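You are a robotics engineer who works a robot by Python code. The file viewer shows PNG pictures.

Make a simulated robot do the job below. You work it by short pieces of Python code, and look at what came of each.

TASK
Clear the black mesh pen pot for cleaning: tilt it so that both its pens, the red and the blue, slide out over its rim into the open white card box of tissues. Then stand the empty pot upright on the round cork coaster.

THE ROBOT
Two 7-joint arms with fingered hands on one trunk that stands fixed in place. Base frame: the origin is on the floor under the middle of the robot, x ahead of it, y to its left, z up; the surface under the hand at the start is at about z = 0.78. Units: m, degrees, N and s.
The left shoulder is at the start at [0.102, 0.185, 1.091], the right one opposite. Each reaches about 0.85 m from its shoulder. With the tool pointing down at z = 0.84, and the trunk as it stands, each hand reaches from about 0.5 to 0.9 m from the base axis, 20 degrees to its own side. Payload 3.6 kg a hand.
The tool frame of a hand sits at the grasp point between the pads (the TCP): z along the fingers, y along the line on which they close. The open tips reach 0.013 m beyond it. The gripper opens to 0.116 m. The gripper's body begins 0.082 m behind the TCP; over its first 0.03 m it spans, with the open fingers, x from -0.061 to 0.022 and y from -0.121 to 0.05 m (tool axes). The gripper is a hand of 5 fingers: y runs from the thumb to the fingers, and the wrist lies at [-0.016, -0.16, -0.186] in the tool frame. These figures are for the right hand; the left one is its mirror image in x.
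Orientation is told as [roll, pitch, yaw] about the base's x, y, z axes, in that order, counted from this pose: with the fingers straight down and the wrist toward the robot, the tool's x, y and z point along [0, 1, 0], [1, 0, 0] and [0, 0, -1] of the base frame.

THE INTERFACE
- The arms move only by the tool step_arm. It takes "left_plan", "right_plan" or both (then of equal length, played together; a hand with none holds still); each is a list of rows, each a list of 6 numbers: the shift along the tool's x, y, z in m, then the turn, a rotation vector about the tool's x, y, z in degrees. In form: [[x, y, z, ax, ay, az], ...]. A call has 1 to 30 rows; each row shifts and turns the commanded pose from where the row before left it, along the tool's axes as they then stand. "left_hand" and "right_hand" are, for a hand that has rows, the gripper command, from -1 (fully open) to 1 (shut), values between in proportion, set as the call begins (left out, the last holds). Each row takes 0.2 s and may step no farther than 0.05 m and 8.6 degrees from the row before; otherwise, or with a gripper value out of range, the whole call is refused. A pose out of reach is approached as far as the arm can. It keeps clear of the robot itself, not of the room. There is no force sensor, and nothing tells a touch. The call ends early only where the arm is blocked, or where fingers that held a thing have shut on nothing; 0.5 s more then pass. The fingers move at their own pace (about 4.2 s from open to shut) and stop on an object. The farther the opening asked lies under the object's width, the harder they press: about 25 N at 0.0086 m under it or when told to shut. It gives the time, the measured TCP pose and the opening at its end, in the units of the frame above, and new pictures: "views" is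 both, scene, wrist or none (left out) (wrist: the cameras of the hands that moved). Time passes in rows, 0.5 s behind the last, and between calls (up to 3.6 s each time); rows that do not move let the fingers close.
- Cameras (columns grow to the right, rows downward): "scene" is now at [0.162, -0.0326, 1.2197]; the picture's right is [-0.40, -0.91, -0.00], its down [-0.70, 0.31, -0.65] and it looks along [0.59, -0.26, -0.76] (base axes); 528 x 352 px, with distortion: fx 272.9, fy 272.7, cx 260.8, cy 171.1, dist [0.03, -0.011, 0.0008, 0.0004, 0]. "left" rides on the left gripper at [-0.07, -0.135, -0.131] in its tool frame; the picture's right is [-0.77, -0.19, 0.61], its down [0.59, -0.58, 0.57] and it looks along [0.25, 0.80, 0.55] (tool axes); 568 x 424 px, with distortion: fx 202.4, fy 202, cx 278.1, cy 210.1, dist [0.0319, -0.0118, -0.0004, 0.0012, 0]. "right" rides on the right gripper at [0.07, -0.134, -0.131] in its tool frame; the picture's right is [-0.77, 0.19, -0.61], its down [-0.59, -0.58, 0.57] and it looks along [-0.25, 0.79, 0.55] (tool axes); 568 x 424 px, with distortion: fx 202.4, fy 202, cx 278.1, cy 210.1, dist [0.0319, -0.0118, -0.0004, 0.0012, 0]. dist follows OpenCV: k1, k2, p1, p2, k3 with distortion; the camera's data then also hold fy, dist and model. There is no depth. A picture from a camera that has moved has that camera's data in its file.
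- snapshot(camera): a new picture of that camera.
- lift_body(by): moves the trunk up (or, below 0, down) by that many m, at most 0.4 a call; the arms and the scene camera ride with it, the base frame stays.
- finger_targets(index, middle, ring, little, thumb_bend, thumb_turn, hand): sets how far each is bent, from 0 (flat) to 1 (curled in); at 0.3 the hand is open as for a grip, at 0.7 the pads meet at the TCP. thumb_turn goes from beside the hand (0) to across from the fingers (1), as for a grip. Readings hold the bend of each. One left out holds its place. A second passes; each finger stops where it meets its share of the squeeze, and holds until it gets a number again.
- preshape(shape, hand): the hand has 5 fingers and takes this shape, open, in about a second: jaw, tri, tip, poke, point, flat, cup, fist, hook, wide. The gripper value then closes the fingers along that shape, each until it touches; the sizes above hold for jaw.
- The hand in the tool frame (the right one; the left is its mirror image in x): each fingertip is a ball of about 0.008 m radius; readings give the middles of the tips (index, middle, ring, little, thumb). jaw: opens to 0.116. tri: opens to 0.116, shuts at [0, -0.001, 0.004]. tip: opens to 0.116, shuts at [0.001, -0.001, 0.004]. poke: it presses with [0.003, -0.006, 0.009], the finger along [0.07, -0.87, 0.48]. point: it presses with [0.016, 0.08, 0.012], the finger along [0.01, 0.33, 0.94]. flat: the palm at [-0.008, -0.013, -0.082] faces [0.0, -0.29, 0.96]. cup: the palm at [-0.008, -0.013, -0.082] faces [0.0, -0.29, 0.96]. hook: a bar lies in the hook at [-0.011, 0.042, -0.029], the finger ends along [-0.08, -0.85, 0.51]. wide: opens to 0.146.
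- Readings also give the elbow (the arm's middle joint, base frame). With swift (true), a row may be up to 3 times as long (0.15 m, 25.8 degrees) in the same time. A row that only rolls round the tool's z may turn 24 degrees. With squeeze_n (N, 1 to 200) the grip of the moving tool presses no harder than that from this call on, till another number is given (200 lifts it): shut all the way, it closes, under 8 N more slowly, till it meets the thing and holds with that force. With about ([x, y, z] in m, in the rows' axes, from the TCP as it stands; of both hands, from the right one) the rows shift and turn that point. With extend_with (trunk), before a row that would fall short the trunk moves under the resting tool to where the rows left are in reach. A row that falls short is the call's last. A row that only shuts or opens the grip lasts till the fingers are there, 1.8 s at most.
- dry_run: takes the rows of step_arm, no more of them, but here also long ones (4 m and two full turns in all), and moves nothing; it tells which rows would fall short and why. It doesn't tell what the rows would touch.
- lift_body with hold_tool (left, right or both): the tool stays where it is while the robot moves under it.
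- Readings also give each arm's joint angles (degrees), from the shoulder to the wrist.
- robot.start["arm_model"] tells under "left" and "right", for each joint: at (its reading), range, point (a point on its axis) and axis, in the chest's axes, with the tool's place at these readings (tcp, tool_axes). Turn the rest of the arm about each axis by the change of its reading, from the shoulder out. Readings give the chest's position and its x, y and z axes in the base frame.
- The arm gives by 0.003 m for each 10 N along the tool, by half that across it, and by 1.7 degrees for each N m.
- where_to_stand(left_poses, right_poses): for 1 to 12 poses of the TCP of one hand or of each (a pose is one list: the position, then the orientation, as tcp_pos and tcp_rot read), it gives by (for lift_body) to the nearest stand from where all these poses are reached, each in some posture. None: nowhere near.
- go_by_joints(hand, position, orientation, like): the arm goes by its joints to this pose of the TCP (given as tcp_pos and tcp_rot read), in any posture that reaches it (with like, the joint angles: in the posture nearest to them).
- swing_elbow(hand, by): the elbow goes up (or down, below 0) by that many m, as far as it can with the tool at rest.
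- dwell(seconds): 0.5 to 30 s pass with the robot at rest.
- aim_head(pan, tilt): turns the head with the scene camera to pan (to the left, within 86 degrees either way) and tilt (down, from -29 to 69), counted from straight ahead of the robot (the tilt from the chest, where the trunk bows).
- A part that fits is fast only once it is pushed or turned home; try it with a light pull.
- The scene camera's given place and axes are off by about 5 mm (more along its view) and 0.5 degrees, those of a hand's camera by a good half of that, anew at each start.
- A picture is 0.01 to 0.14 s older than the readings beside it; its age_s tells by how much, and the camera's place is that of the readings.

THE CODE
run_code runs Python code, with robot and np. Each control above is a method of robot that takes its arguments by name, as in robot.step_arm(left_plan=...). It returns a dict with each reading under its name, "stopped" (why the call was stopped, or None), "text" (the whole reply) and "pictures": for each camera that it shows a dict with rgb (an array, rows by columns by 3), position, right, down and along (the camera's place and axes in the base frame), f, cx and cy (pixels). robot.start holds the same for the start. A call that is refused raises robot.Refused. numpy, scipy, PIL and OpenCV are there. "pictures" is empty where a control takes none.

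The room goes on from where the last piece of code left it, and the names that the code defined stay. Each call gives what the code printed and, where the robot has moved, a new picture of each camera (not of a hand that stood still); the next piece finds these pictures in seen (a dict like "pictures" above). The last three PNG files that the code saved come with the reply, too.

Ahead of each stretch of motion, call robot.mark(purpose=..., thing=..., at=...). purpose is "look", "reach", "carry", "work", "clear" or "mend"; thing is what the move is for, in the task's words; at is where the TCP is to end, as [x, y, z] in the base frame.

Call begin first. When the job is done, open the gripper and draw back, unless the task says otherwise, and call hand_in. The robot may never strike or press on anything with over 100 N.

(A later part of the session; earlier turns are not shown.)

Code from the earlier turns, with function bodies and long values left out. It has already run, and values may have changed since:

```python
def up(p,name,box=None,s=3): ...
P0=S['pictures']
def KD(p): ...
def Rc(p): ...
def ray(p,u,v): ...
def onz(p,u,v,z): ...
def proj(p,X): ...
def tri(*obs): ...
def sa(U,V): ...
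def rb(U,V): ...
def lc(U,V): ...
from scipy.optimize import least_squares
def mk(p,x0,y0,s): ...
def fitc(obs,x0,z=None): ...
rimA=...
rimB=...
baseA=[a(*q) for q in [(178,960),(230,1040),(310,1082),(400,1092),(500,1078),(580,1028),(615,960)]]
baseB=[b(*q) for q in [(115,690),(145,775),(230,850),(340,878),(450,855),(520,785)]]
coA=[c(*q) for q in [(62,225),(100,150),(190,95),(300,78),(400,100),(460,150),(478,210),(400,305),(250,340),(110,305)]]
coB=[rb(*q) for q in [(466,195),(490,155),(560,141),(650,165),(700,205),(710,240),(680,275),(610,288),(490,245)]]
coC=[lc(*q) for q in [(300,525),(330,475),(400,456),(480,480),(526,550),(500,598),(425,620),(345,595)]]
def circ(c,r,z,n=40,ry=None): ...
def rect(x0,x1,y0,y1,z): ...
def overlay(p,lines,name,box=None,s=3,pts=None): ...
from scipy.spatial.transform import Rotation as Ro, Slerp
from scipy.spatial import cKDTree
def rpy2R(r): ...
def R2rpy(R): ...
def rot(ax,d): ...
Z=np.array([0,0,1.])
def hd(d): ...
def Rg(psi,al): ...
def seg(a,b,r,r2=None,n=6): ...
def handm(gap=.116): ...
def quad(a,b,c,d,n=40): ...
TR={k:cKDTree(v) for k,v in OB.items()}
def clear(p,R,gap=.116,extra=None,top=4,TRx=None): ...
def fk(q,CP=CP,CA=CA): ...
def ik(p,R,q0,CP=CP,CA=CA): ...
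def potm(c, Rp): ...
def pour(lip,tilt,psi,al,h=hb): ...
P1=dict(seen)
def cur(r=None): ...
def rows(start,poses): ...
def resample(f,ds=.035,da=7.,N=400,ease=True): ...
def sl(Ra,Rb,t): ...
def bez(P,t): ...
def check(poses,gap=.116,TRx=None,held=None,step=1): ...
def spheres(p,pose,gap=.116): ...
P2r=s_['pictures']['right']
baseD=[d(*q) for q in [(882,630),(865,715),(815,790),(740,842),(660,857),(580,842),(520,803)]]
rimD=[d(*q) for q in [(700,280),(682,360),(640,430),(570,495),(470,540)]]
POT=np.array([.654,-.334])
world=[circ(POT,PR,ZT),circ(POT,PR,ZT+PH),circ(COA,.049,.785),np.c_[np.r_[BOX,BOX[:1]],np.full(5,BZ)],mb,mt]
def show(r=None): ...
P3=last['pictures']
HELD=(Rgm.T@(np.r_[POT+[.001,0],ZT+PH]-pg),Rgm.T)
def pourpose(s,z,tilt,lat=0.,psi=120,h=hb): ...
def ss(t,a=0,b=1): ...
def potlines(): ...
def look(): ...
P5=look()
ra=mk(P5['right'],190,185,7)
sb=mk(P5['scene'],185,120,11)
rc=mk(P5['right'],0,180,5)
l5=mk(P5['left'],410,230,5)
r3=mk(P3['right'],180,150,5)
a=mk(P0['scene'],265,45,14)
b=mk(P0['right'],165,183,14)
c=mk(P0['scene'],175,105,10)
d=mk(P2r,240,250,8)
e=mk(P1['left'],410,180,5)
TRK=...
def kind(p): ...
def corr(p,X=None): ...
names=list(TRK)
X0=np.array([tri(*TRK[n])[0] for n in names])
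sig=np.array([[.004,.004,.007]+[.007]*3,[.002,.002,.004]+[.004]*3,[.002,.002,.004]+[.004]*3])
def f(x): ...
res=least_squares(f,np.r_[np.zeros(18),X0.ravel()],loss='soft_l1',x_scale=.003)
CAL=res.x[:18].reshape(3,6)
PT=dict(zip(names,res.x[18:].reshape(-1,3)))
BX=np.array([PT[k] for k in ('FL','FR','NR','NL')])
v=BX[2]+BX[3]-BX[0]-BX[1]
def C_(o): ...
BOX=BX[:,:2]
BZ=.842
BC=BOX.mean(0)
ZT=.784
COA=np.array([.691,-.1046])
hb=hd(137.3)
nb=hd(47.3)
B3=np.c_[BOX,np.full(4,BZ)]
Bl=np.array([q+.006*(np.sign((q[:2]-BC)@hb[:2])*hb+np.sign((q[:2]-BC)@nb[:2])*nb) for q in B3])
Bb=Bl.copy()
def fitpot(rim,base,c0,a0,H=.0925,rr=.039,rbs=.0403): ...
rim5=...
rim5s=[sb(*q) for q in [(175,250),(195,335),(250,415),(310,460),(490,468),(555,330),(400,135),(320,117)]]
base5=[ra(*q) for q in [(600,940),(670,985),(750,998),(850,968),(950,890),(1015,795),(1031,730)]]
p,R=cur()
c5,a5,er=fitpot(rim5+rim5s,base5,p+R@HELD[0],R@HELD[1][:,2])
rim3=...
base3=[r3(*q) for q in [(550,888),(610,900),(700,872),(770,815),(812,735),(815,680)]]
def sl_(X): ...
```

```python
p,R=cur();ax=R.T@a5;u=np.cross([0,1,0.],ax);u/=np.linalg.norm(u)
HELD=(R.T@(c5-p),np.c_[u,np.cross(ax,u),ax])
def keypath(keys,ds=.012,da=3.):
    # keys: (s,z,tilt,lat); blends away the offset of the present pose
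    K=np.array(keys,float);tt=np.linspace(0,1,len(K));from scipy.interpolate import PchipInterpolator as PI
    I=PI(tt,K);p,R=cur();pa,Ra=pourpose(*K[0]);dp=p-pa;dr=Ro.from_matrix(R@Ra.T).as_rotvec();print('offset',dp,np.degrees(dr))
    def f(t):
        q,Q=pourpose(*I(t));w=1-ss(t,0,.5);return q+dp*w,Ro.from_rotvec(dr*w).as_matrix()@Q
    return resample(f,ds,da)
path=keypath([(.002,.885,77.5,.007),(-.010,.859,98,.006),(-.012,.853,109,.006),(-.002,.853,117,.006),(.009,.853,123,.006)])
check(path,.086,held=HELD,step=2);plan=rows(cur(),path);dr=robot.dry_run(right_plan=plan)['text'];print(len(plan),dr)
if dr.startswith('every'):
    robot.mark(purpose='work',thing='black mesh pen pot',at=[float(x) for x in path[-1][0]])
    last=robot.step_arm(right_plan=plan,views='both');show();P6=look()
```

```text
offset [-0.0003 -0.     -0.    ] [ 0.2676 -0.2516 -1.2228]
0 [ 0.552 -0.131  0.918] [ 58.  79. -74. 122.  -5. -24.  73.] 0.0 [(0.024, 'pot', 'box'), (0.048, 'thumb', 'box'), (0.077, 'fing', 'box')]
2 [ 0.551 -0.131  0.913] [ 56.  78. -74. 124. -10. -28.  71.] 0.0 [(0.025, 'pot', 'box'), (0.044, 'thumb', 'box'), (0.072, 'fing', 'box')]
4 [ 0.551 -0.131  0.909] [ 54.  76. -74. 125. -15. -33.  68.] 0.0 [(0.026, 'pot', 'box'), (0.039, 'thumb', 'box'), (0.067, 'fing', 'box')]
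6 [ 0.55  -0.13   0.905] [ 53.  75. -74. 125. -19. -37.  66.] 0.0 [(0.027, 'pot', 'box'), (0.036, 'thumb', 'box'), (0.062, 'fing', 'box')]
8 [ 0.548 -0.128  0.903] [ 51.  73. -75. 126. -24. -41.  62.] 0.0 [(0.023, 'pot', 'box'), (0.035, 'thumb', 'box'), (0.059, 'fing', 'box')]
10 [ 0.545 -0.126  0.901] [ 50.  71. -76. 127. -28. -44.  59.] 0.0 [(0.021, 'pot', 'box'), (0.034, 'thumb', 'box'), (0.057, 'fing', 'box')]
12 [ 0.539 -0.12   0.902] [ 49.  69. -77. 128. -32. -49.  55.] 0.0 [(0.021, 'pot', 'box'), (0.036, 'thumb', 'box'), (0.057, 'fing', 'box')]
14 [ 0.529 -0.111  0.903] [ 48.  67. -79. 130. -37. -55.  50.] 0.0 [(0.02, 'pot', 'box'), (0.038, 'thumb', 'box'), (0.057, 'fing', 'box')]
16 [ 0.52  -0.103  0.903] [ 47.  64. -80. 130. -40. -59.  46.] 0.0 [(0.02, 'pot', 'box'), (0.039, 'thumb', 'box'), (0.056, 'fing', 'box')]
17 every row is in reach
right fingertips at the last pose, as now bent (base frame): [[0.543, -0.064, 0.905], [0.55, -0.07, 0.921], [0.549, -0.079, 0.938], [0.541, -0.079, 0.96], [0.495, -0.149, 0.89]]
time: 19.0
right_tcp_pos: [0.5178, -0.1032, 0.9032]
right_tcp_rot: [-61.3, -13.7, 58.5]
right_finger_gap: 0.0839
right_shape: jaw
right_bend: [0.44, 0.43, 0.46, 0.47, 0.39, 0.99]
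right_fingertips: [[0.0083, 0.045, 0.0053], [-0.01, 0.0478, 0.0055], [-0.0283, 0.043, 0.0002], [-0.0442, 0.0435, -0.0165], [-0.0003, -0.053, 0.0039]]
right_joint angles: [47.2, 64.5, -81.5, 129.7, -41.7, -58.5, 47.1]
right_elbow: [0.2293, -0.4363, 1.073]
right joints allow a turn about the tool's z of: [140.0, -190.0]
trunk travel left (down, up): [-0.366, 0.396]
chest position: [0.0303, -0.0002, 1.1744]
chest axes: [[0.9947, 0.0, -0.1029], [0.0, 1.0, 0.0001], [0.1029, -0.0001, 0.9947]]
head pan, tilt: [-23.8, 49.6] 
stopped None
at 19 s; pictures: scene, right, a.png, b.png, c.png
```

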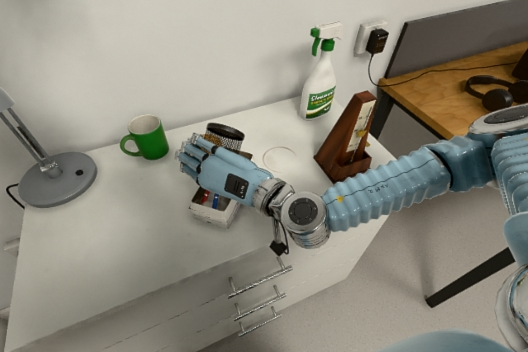

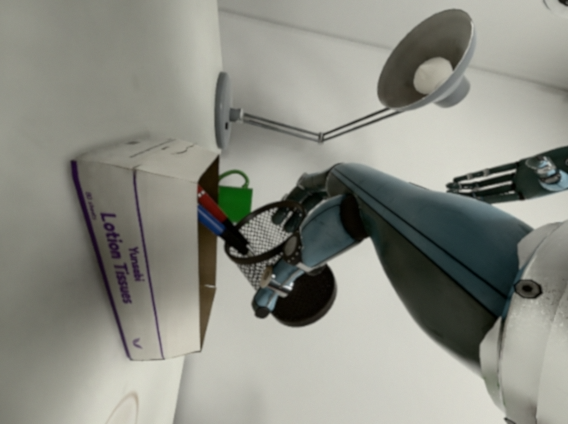

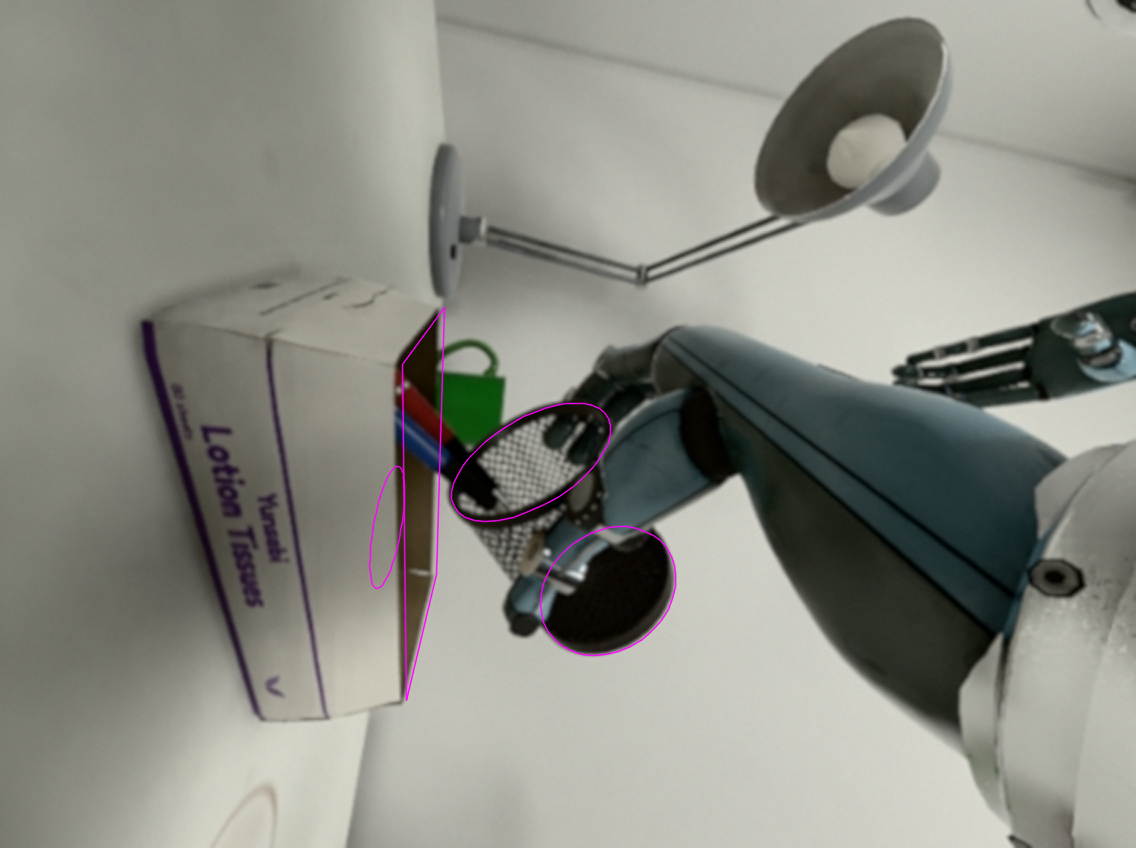

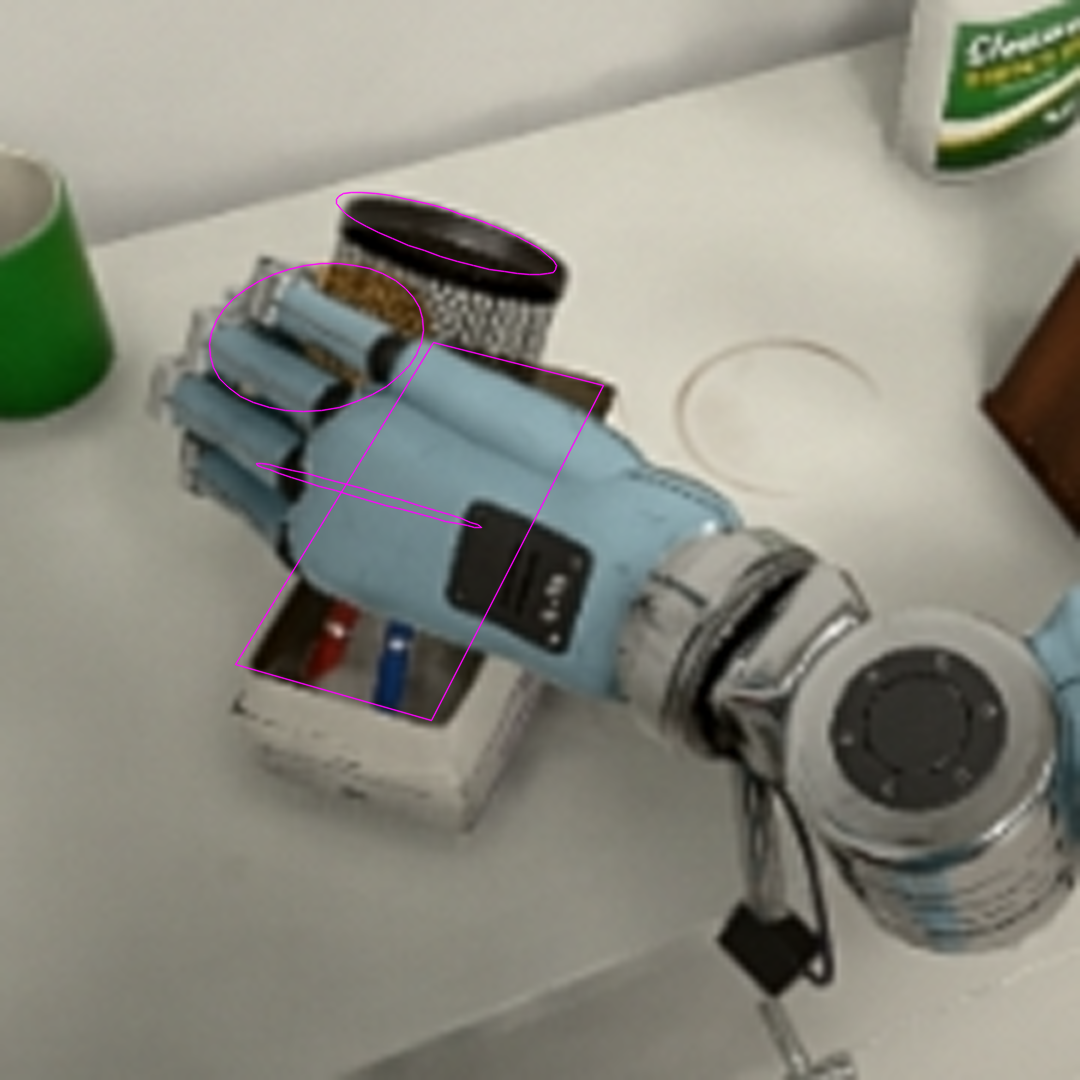

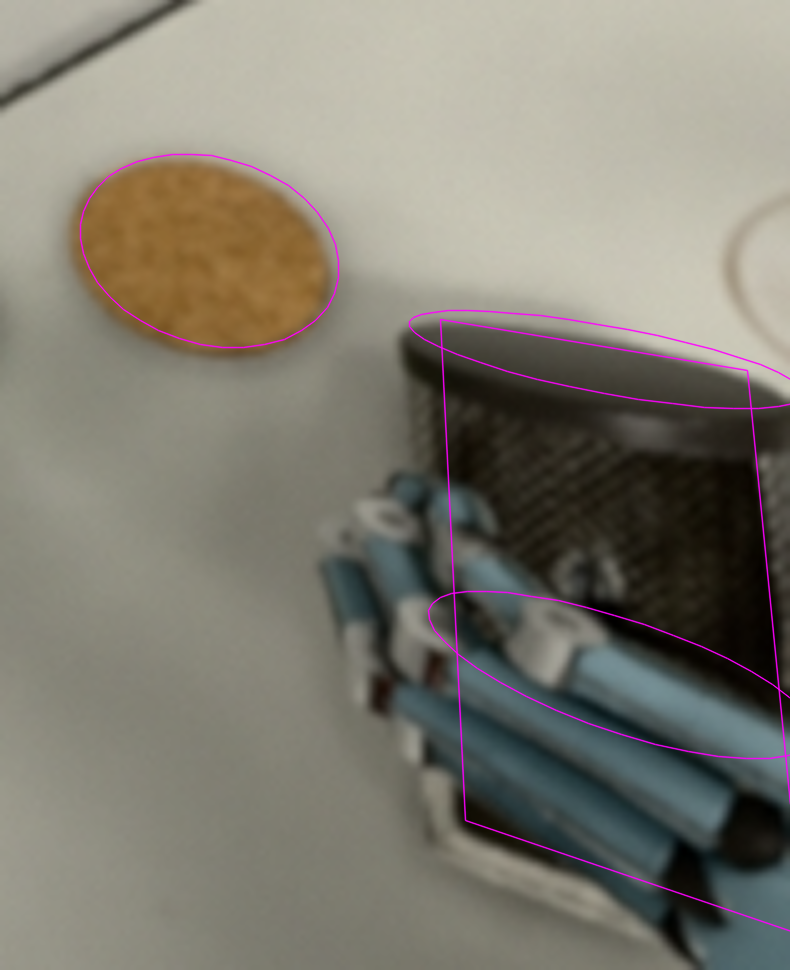

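```python
up(P6['right'],'a.png',(180,160,320,300),8)
s6=mk(P6['scene'],150,90,6)
print('red ring',sl_(tri(C_(s6(338,628)),C_((P6['right'],200.5,194)))[0]),tri(C_(s6(338,628)),C_((P6['right'],200.5,194)))[1])
l6=mk(P6['left'],410,230,5)
print('tips',sl_(tri(C_(l6(590,565)),C_((P6['right'],252,254)))[0]))
print('blue ring',sl_(onz(*C_(s6(396,643)),.835)))
```

```text
red ring [0.0509 0.0225 0.8264] [0.0005, 0.0005]
tips [-0.0016  0.0048  0.8792]
blue ring [ 0.0546 -0.0043  0.835 ]
at 19 s; pictures: a.png
```

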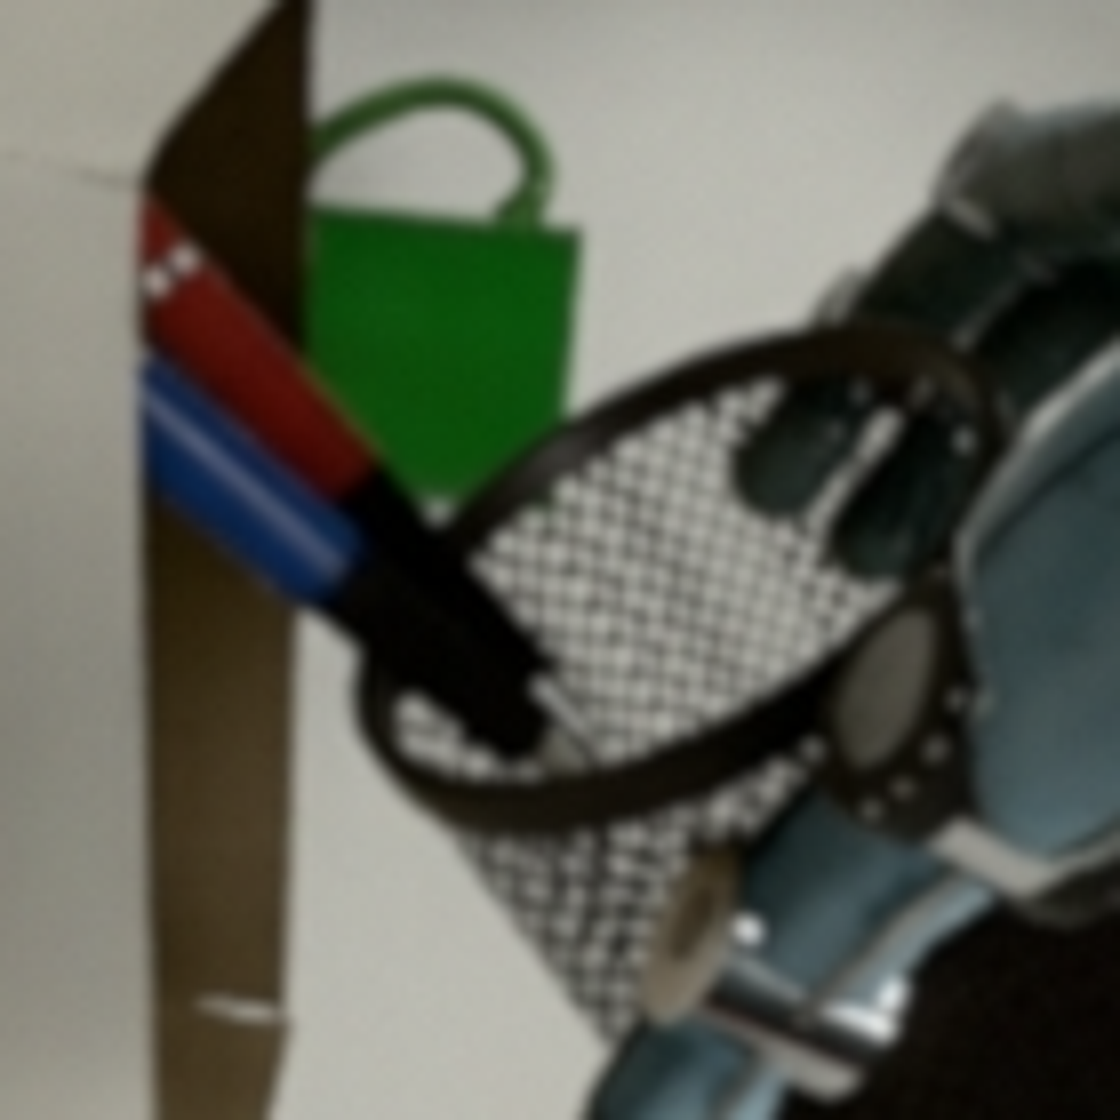

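```python
path=keypath([(.010,.853,123,.005),(-.025,.852,125,.004),(-.060,.856,126,.003)],ds=.008)
check(path,.086,held=HELD,step=2);plan=rows(cur(),path);dr=robot.dry_run(right_plan=plan)['text'];print(len(plan),dr)
if dr.startswith('every'):
    robot.mark(purpose='work',thing='black mesh pen pot',at=[float(x) for x in path[-1][0]])
    last=robot.step_arm(right_plan=plan,views='both');show();P7=look()
```

```text
offset [-0.0006 -0.0005  0.0002] [ 0.0294 -0.4475  0.2905]
0 [ 0.521 -0.106  0.903] [ 47.  65. -81. 130. -42. -58.  47.] 0.0 [(0.02, 'pot', 'box'), (0.039, 'thumb', 'box'), (0.056, 'fing', 'box')]
2 [ 0.532 -0.116  0.902] [ 48.  66. -81. 128. -42. -56.  48.] 0.0 [(0.02, 'pot', 'box'), (0.038, 'thumb', 'box'), (0.055, 'fing', 'box')]
4 [ 0.543 -0.126  0.902] [ 48.  67. -81. 126. -43. -54.  50.] 0.0 [(0.019, 'pot', 'box'), (0.038, 'thumb', 'box'), (0.054, 'fing', 'box')]
6 [ 0.553 -0.137  0.903] [ 49.  68. -80. 124. -43. -52.  52.] 0.0 [(0.021, 'pot', 'box'), (0.04, 'thumb', 'box'), (0.055, 'fing', 'box')]
8 [ 0.564 -0.147  0.905] [ 49.  69. -79. 122. -44. -50.  53.] 0.0 [(0.023, 'pot', 'box'), (0.042, 'thumb', 'box'), (0.057, 'fing', 'box')]
9 [ 0.567 -0.15   0.906] [ 49.  70. -79. 122. -44. -49.  54.] 0.0 [(0.023, 'pot', 'box'), (0.043, 'thumb', 'box'), (0.058, 'fing', 'box')]
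10 every row is in reach
right fingertips at the last pose, as now bent (base frame): [[0.592, -0.111, 0.907], [0.598, -0.116, 0.923], [0.597, -0.125, 0.94], [0.588, -0.124, 0.962], [0.544, -0.196, 0.894]]
time: 21.5
right_tcp_pos: [0.5671, -0.1485, 0.9054]
right_tcp_rot: [-63.6, -12.9, 58.7]
right_finger_gap: 0.0867
right_shape: jaw
right_bend: [0.44, 0.43, 0.46, 0.47, 0.38, 0.98]
right_fingertips: [[0.0092, 0.0449, 0.0052], [-0.01, 0.0478, 0.0055], [-0.0281, 0.0436, -0.0006], [-0.0442, 0.0435, -0.0165], [-0.0001, -0.0524, 0.0052]]
right_joint angles: [49.3, 69.2, -79.6, 121.2, -44.0, -48.9, 54.4]
right_elbow: [0.2242, -0.4503, 1.0956]
right joints allow a turn about the tool's z of: [190.0, -70.0]
trunk travel left (down, up): [-0.366, 0.396]
chest position: [0.0303, -0.0002, 1.1742]
chest axes: [[0.9947, 0.0, -0.103], [0.0, 1.0, 0.0002], [0.103, -0.0002, 0.9947]]
head pan, tilt: [-23.8, 49.6] 
stopped None
at 21 s; pictures: scene, right, a.png, b.png, c.png
```

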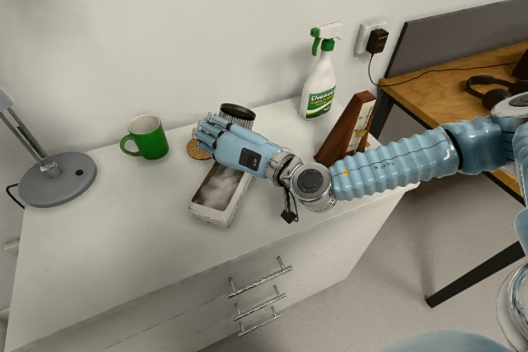

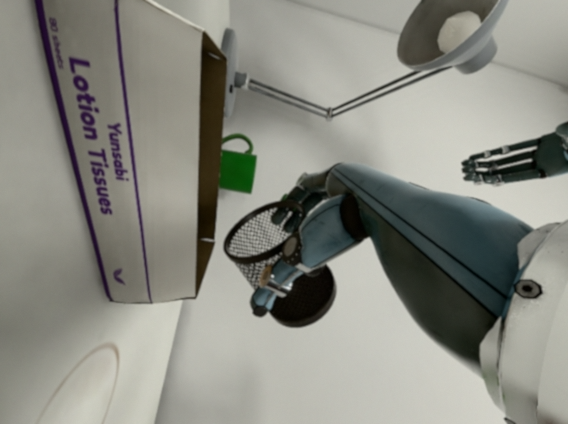

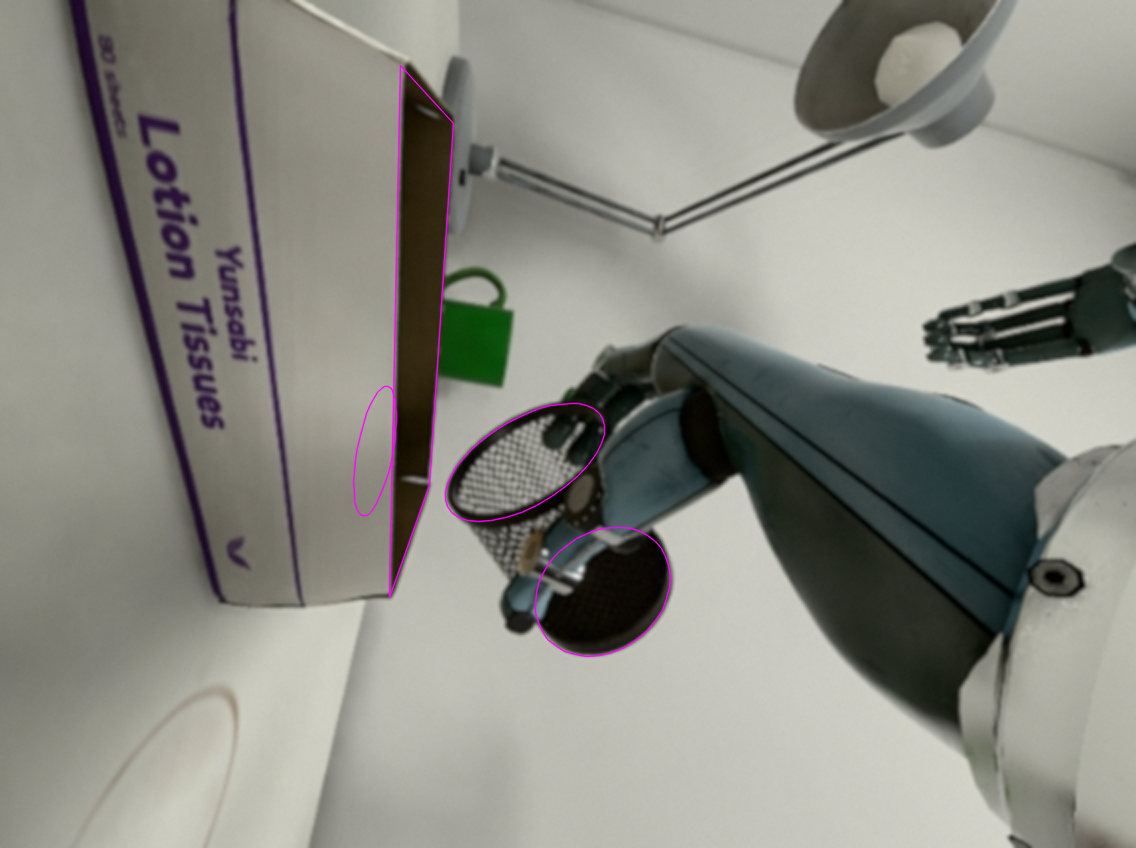

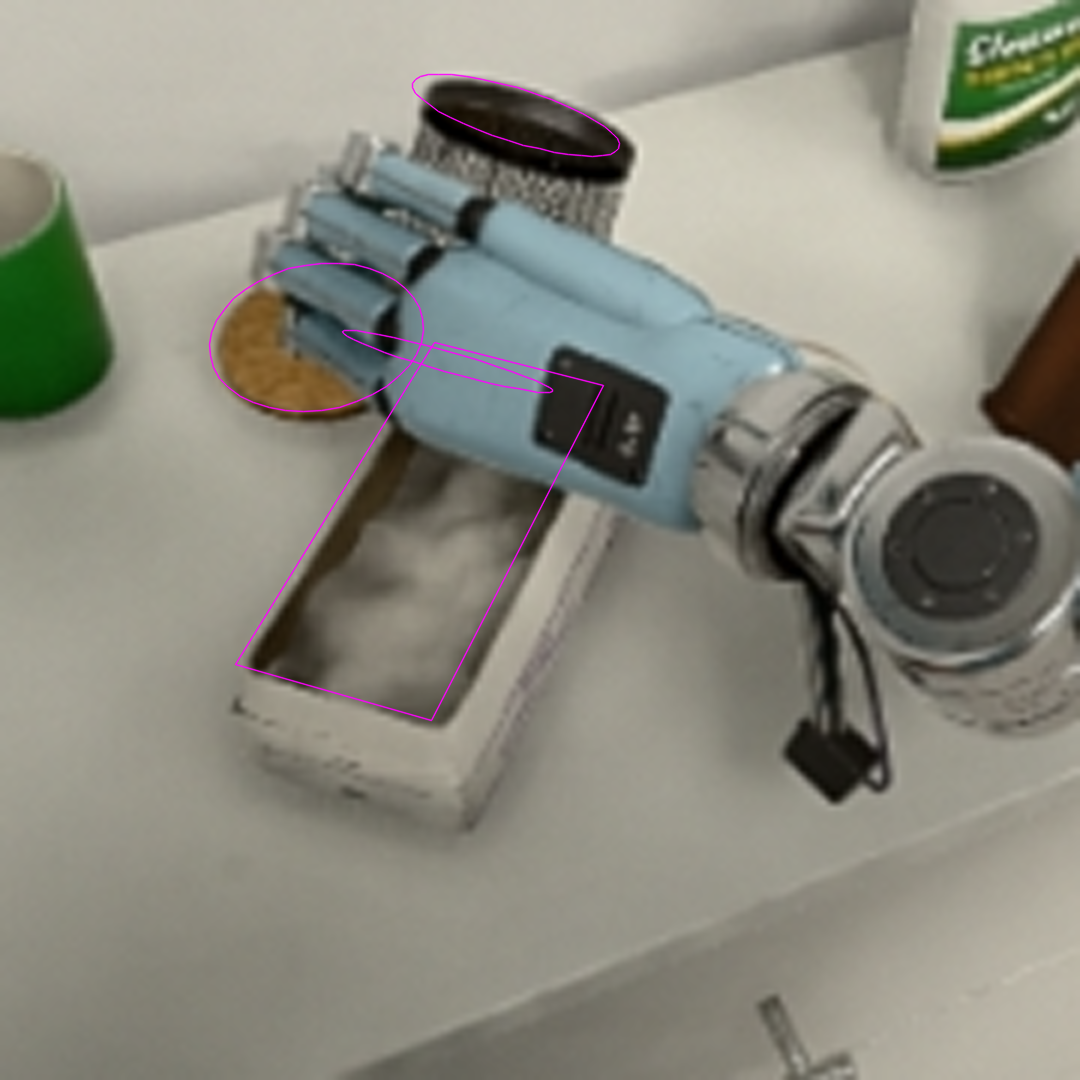

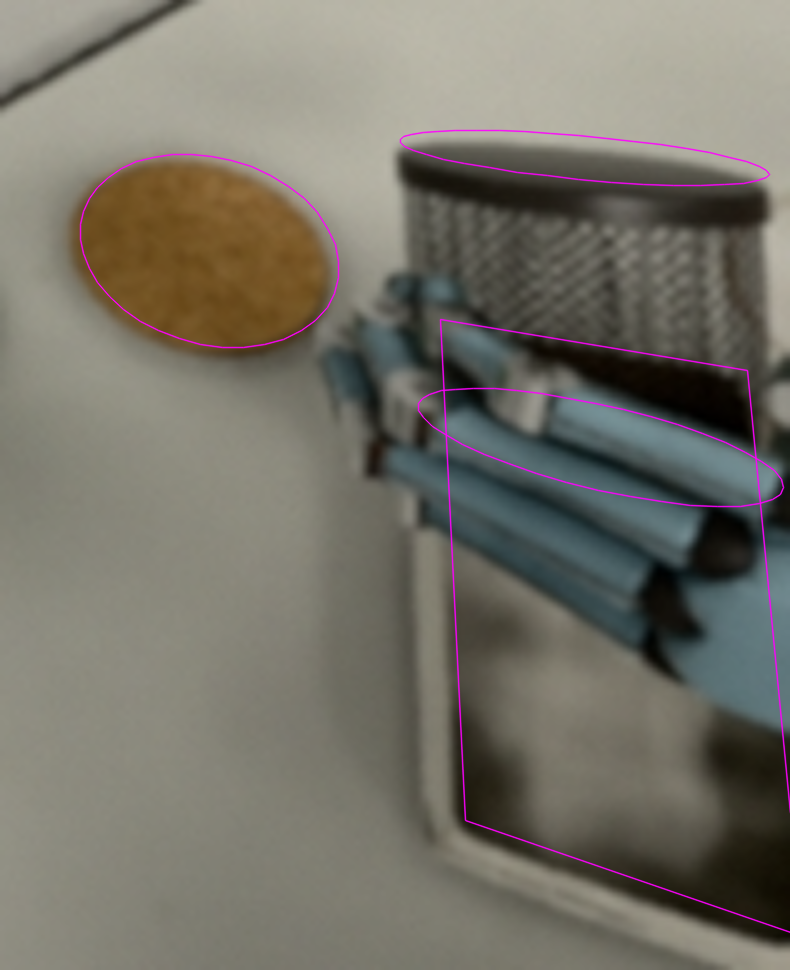

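```python
def potlines(pose=None):
    p,R=pose or cur();c_=p+R@HELD[0];Rp=R@HELD[1]
    return [circ([0,0],r_,z)@Rp.T+c_ for z,r_ in ((0,.039),(-.0925,.0403))]
L=world[2:4]+potlines()
overlay(corr(P7['right']),L,'a.png',(210,185,350,340),7);overlay(corr(P7['scene']),L,'b.png',(180,90,270,170),11);overlay(corr(P7['left']),L,'c.png',(410,230,568,350),6)
def uppose(xy,zb,psi):
    ax=HELD[1][:,2];f=Z-ax*(Z@ax);f/=np.linalg.norm(f)
    R=np.c_[hd(psi),np.cross(Z,hd(psi)),Z]@np.c_[f,np.cross(ax,f),ax].T
    return np.r_[xy,zb+.0925]-R@HELD[0],R
for psi in (60,70,80,85,90,95):
    print(psi,end=' ');check([uppose(COA,.789,psi)],.11)
```

```text
60 0 [ 0.688 -0.105  0.853] [ 29.  29. -29.  88. -12. -30. 120.] 0.0 [(0.003, 'palm', 'box'), (0.012, 'wrist', 'box'), (0.021, 'thumb', 'box')]
70 0 [ 0.688 -0.106  0.853] [ 33.  37. -35.  84.   4. -18. 113.] 0.0 [(0.007, 'palm', 'box'), (0.011, 'wrist', 'box'), (0.018, 'thumb', 'box')]
80 0 [ 0.689 -0.106  0.853] [ 42.  46. -49.  77.  16.  -4. 113.] 0.0 [(0.014, 'thumb', 'box'), (0.014, 'wrist', 'box'), (0.026, 'palm', 'box')]
85 0 [ 0.689 -0.106  0.853] [ 32.  27. -13.  71.  81. -29.  17.] 0.0 [(0.013, 'thumb', 'box'), (0.021, 'wrist', 'box'), (0.029, 'fing', 'wall')]
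90 0 [ 0.689 -0.107  0.853] [ 35.  21.  -2.  65.  82. -41.   4.] 0.0 [(0.012, 'thumb', 'box'), (0.026, 'fing', 'wall'), (0.029, 'wrist', 'box')]
95 0 [ 0.689 -0.107  0.853] [ 56.  48. -70.  59.   8.  23. 131.] 0.0 [(0.011, 'thumb', 'box'), (0.02, 'fing', 'wall'), (0.021, 'arm', 'metro')]
at 21 s; pictures: a.png, b.png, c.png
```

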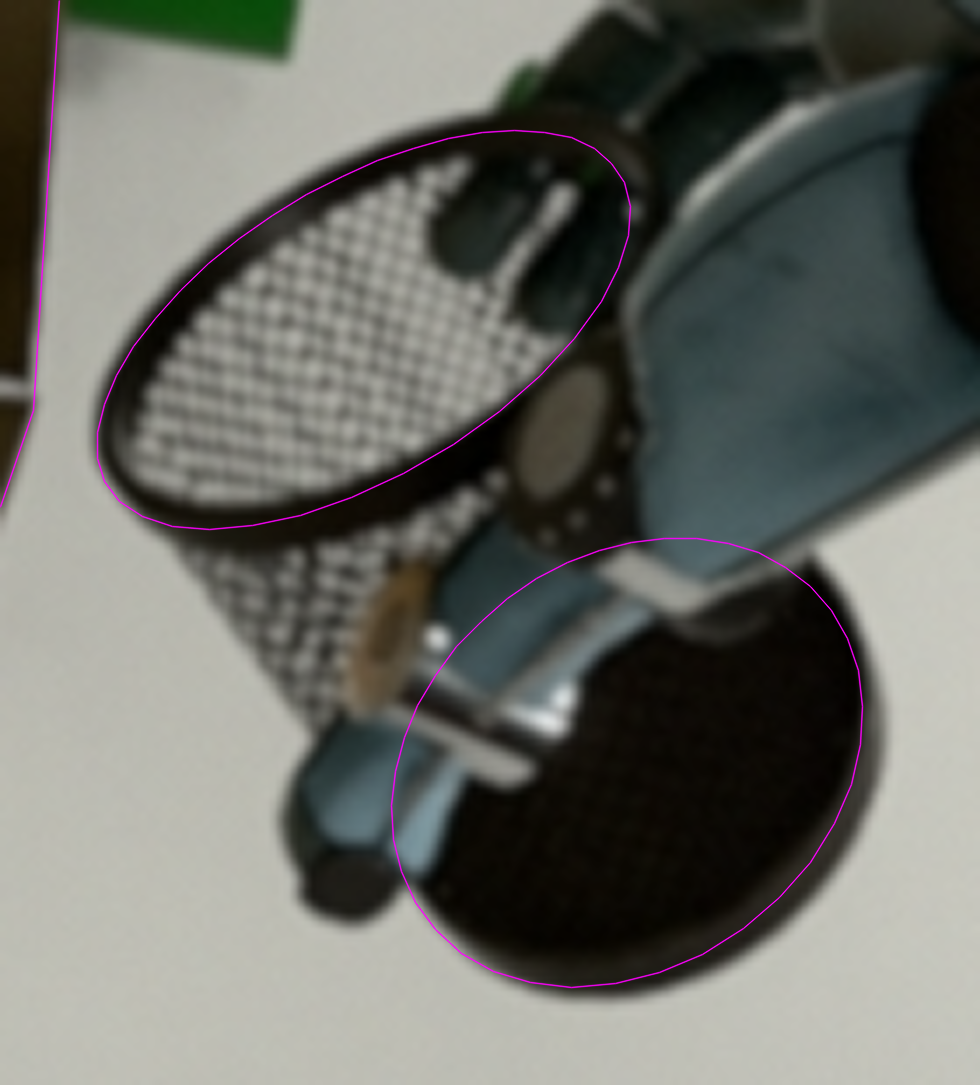

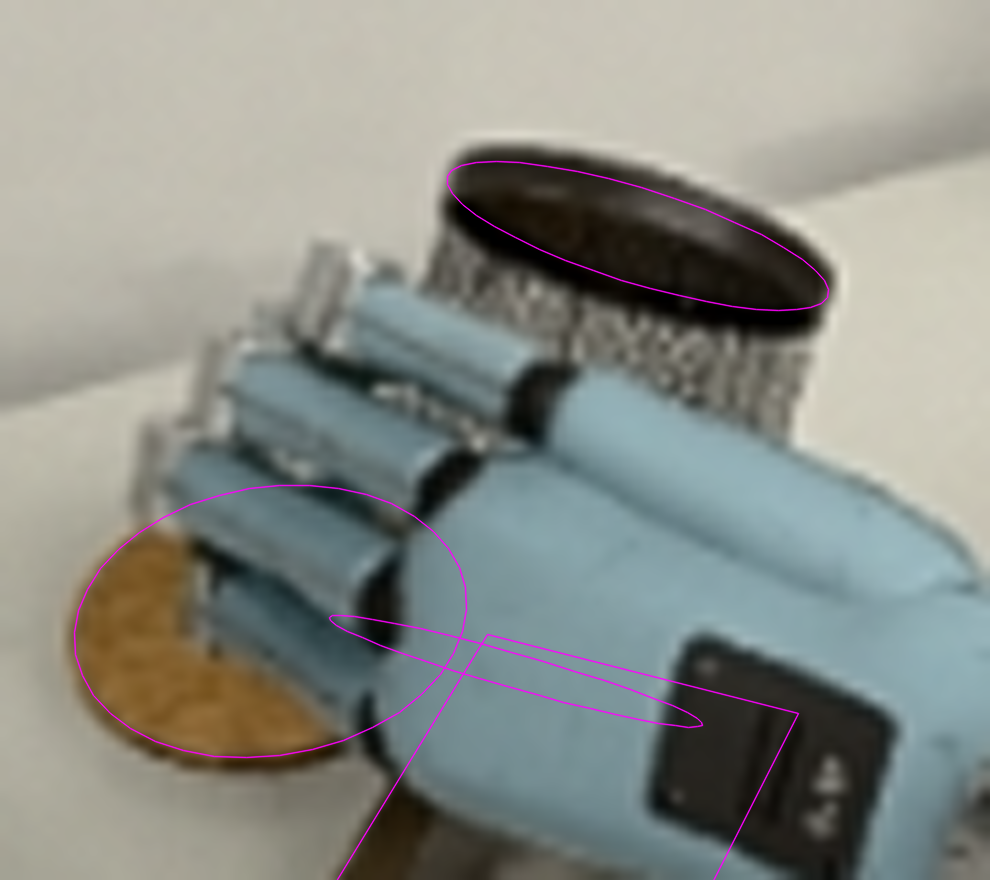

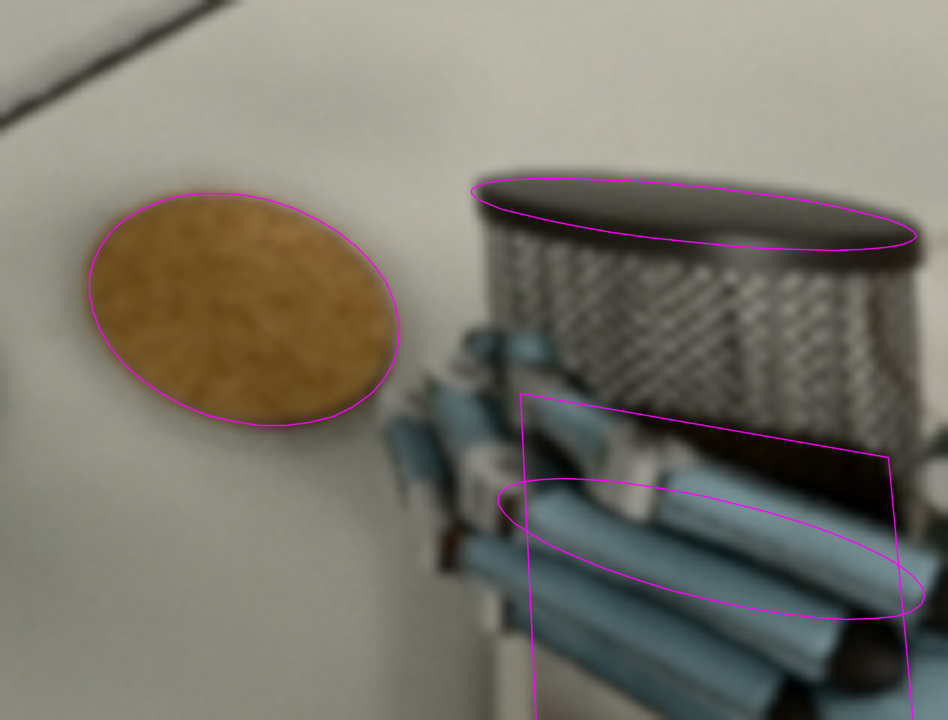

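```python
p0,Rs=cur();pe,Re=uppose(COA,.789+.02,82)
path=resample(lambda t:(bez([p0,p0+[.03,-.01,.05],pe+[-.01,-.01,.11],pe+[0,0,.05],pe],t),sl(Rs,Re,min(1,t/.72))),ds=.018,da=6.5)
check(path,.086,held=HELD);plan=rows(cur(),path);dr=robot.dry_run(right_plan=plan)['text'];print(len(plan),dr)
ok=min(clear(p,R,.086,potm(p+R@HELD[0],R@HELD[1]))[0][0] for p,R in path);print(ok)
if dr.startswith('every') and ok>.015:
    robot.mark(purpose='carry',thing='black mesh pen pot',at=[float(x) for x in pe])
    last=robot.step_arm(right_plan=plan,views='both');show()
    P8=dict(last['pictures']);P8['left']=robot.snapshot(camera='left')['pictures']['left'];L=world[2:4]+potlines()
    overlay(corr(P8['right']),L,'a.png',(190,170,430,424),4);overlay(corr(P8['scene']),L,'b.png',(150,70,330,250),6);overlay(corr(P8['left']),L,'c.png',(390,220,568,424),5)
```

```text
0 [ 0.569 -0.149  0.909] [ 50.  70. -79. 122. -42. -48.  56.] 0.0 [(0.025, 'pot', 'box'), (0.044, 'thumb', 'box'), (0.063, 'fing', 'box')]
1 [ 0.574 -0.15   0.916] [ 50.  71. -77. 122. -38. -47.  61.] 0.0 [(0.03, 'pot', 'box'), (0.047, 'thumb', 'box'), (0.073, 'fing', 'box')]
2 [ 0.58  -0.15   0.922] [ 51.  72. -75. 122. -35. -45.  65.] 0.0 [(0.036, 'pot', 'box'), (0.051, 'thumb', 'box'), (0.082, 'fing', 'box')]
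3 [ 0.586 -0.149  0.928] [ 51.  72. -73. 122. -31. -43.  69.] 0.0 [(0.042, 'pot', 'box'), (0.055, 'thumb', 'box'), (0.091, 'fing', 'box')]
4 [ 0.593 -0.148  0.933] [ 52.  72. -71. 121. -28. -41.  74.] 0.0 [(0.048, 'pot', 'box'), (0.058, 'thumb', 'box'), (0.1, 'fing', 'box')]
5 [ 0.6   -0.147  0.938] [ 52.  72. -70. 120. -24. -39.  78.] 0.0 [(0.054, 'pot', 'box'), (0.062, 'thumb', 'box'), (0.108, 'fing', 'box')]
6 [ 0.606 -0.145  0.942] [ 53.  72. -68. 118. -20. -36.  81.] 0.0 [(0.059, 'pot', 'box'), (0.065, 'thumb', 'box'), (0.112, 'pot', 'table')]
7 [ 0.613 -0.143  0.946] [ 53.  72. -67. 116. -17. -34.  85.] 0.0 [(0.062, 'pot', 'box'), (0.067, 'thumb', 'box'), (0.109, 'pot', 'table')]
8 [ 0.62  -0.14   0.948] [ 53.  71. -65. 115. -14. -32.  89.] 0.0 [(0.063, 'pot', 'box'), (0.07, 'thumb', 'box'), (0.105, 'pot', 'table')]
9 [ 0.627 -0.138  0.95 ] [ 53.  71. -64. 113. -11. -30.  92.] 0.0 [(0.063, 'pot', 'box'), (0.072, 'thumb', 'box'), (0.101, 'arm', 'metro')]
10 [ 0.634 -0.135  0.951] [ 53.  70. -63. 110.  -8. -28.  95.] 0.0 [(0.062, 'pot', 'box'), (0.074, 'thumb', 'box'), (0.096, 'arm', 'metro')]
11 [ 0.641 -0.132  0.952] [ 53.  69. -62. 108.  -5. -26.  98.] 0.0 [(0.059, 'pot', 'box'), (0.075, 'thumb', 'box'), (0.09, 'arm', 'metro')]
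12 [ 0.647 -0.129  0.951] [ 53.  68. -60. 106.  -2. -23. 102.] 0.0 [(0.055, 'pot', 'box'), (0.076, 'thumb', 'box'), (0.085, 'arm', 'metro')]
13 [ 0.653 -0.127  0.95 ] [ 52.  66. -60. 103.   1. -21. 104.] 0.0 [(0.051, 'pot', 'box'), (0.077, 'fing', 'wall'), (0.077, 'thumb', 'box')]
14 [ 0.658 -0.124  0.948] [ 52.  65. -59. 101.   4. -19. 107.] 0.0 [(0.048, 'pot', 'box'), (0.07, 'fing', 'wall'), (0.074, 'arm', 'metro')]
15 [ 0.663 -0.122  0.946] [ 52.  64. -58.  99.   7. -17. 110.] 0.0 [(0.046, 'pot', 'box'), (0.064, 'fing', 'wall'), (0.068, 'arm', 'metro')]
16 [ 0.668 -0.119  0.943] [ 51.  62. -57.  96.   9. -15. 113.] 0.0 [(0.043, 'pot', 'box'), (0.059, 'fing', 'wall'), (0.063, 'arm', 'metro')]
17 [ 0.672 -0.117  0.939] [ 50.  61. -56.  94.  12. -13. 115.] 0.0 [(0.042, 'pot', 'box'), (0.055, 'fing', 'wall'), (0.058, 'arm', 'metro')]
18 [ 0.675 -0.115  0.934] [ 50.  60. -56.  91.  15. -11. 118.] 0.0 [(0.041, 'pot', 'box'), (0.052, 'fing', 'wall'), (0.054, 'arm', 'metro')]
19 [ 0.678 -0.113  0.929] [ 49.  58. -55.  89.  17.  -9. 120.] 0.0 [(0.04, 'pot', 'box'), (0.049, 'fing', 'wall'), (0.051, 'arm', 'metro')]
20 [ 0.683 -0.11   0.917] [ 49.  56. -55.  86.  18.  -7. 121.] 0.0 [(0.042, 'pot', 'box'), (0.044, 'fing', 'wall'), (0.05, 'arm', 'metro')]
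21 [ 0.687 -0.108  0.9  ] [ 48.  53. -55.  83.  17.  -5. 120.] 0.0 [(0.04, 'fing', 'wall'), (0.042, 'pot', 'box'), (0.048, 'pot', 'table')]
22 [ 0.689 -0.107  0.882] [ 46.  51. -54.  80.  16.  -3. 119.] 0.0 [(0.03, 'pot', 'table'), (0.038, 'fing', 'wall'), (0.04, 'pot', 'box')]
23 [ 0.689 -0.106  0.873] [ 46.  50. -54.  78.  15.  -3. 119.] 0.0 [(0.022, 'pot', 'table'), (0.034, 'thumb', 'box'), (0.035, 'wrist', 'box')]
24 every row is in reach
right fingertips at the last pose, as now bent (base frame): [[0.735, -0.105, 0.881], [0.736, -0.114, 0.864], [0.731, -0.127, 0.851], [0.729, -0.148, 0.844], [0.638, -0.097, 0.871]]
0.022
time: 27.4
right_tcp_pos: [0.6887, -0.106, 0.8731]
right_tcp_rot: [63.0, -1.6, -7.6]
right_finger_gap: 0.084
right_shape: jaw
right_bend: [0.44, 0.43, 0.46, 0.47, 0.39, 0.99]
right_fingertips: [[0.0092, 0.0449, 0.0052], [-0.01, 0.0478, 0.0055], [-0.0266, 0.0422, 0.0], [-0.0442, 0.0435, -0.0165], [-0.0007, -0.0523, 0.0033]]
right_joint angles: [45.2, 49.3, -53.2, 78.0, 16.0, -2.9, 116.5]
right_elbow: [0.2572, -0.3851, 1.0261]
right joints allow a turn about the tool's z of: [90.0, -40.0]
trunk travel left (down, up): [-0.366, 0.396]
chest position: [0.0304, -0.0002, 1.174]
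chest axes: [[0.9947, 0.0, -0.1032], [0.0, 1.0, 0.0001], [0.1032, -0.0001, 0.9947]]
head pan, tilt: [-23.8, 49.6] 
stopped None
at 27 s; pictures: scene, right, a.png, b.png, c.png
```

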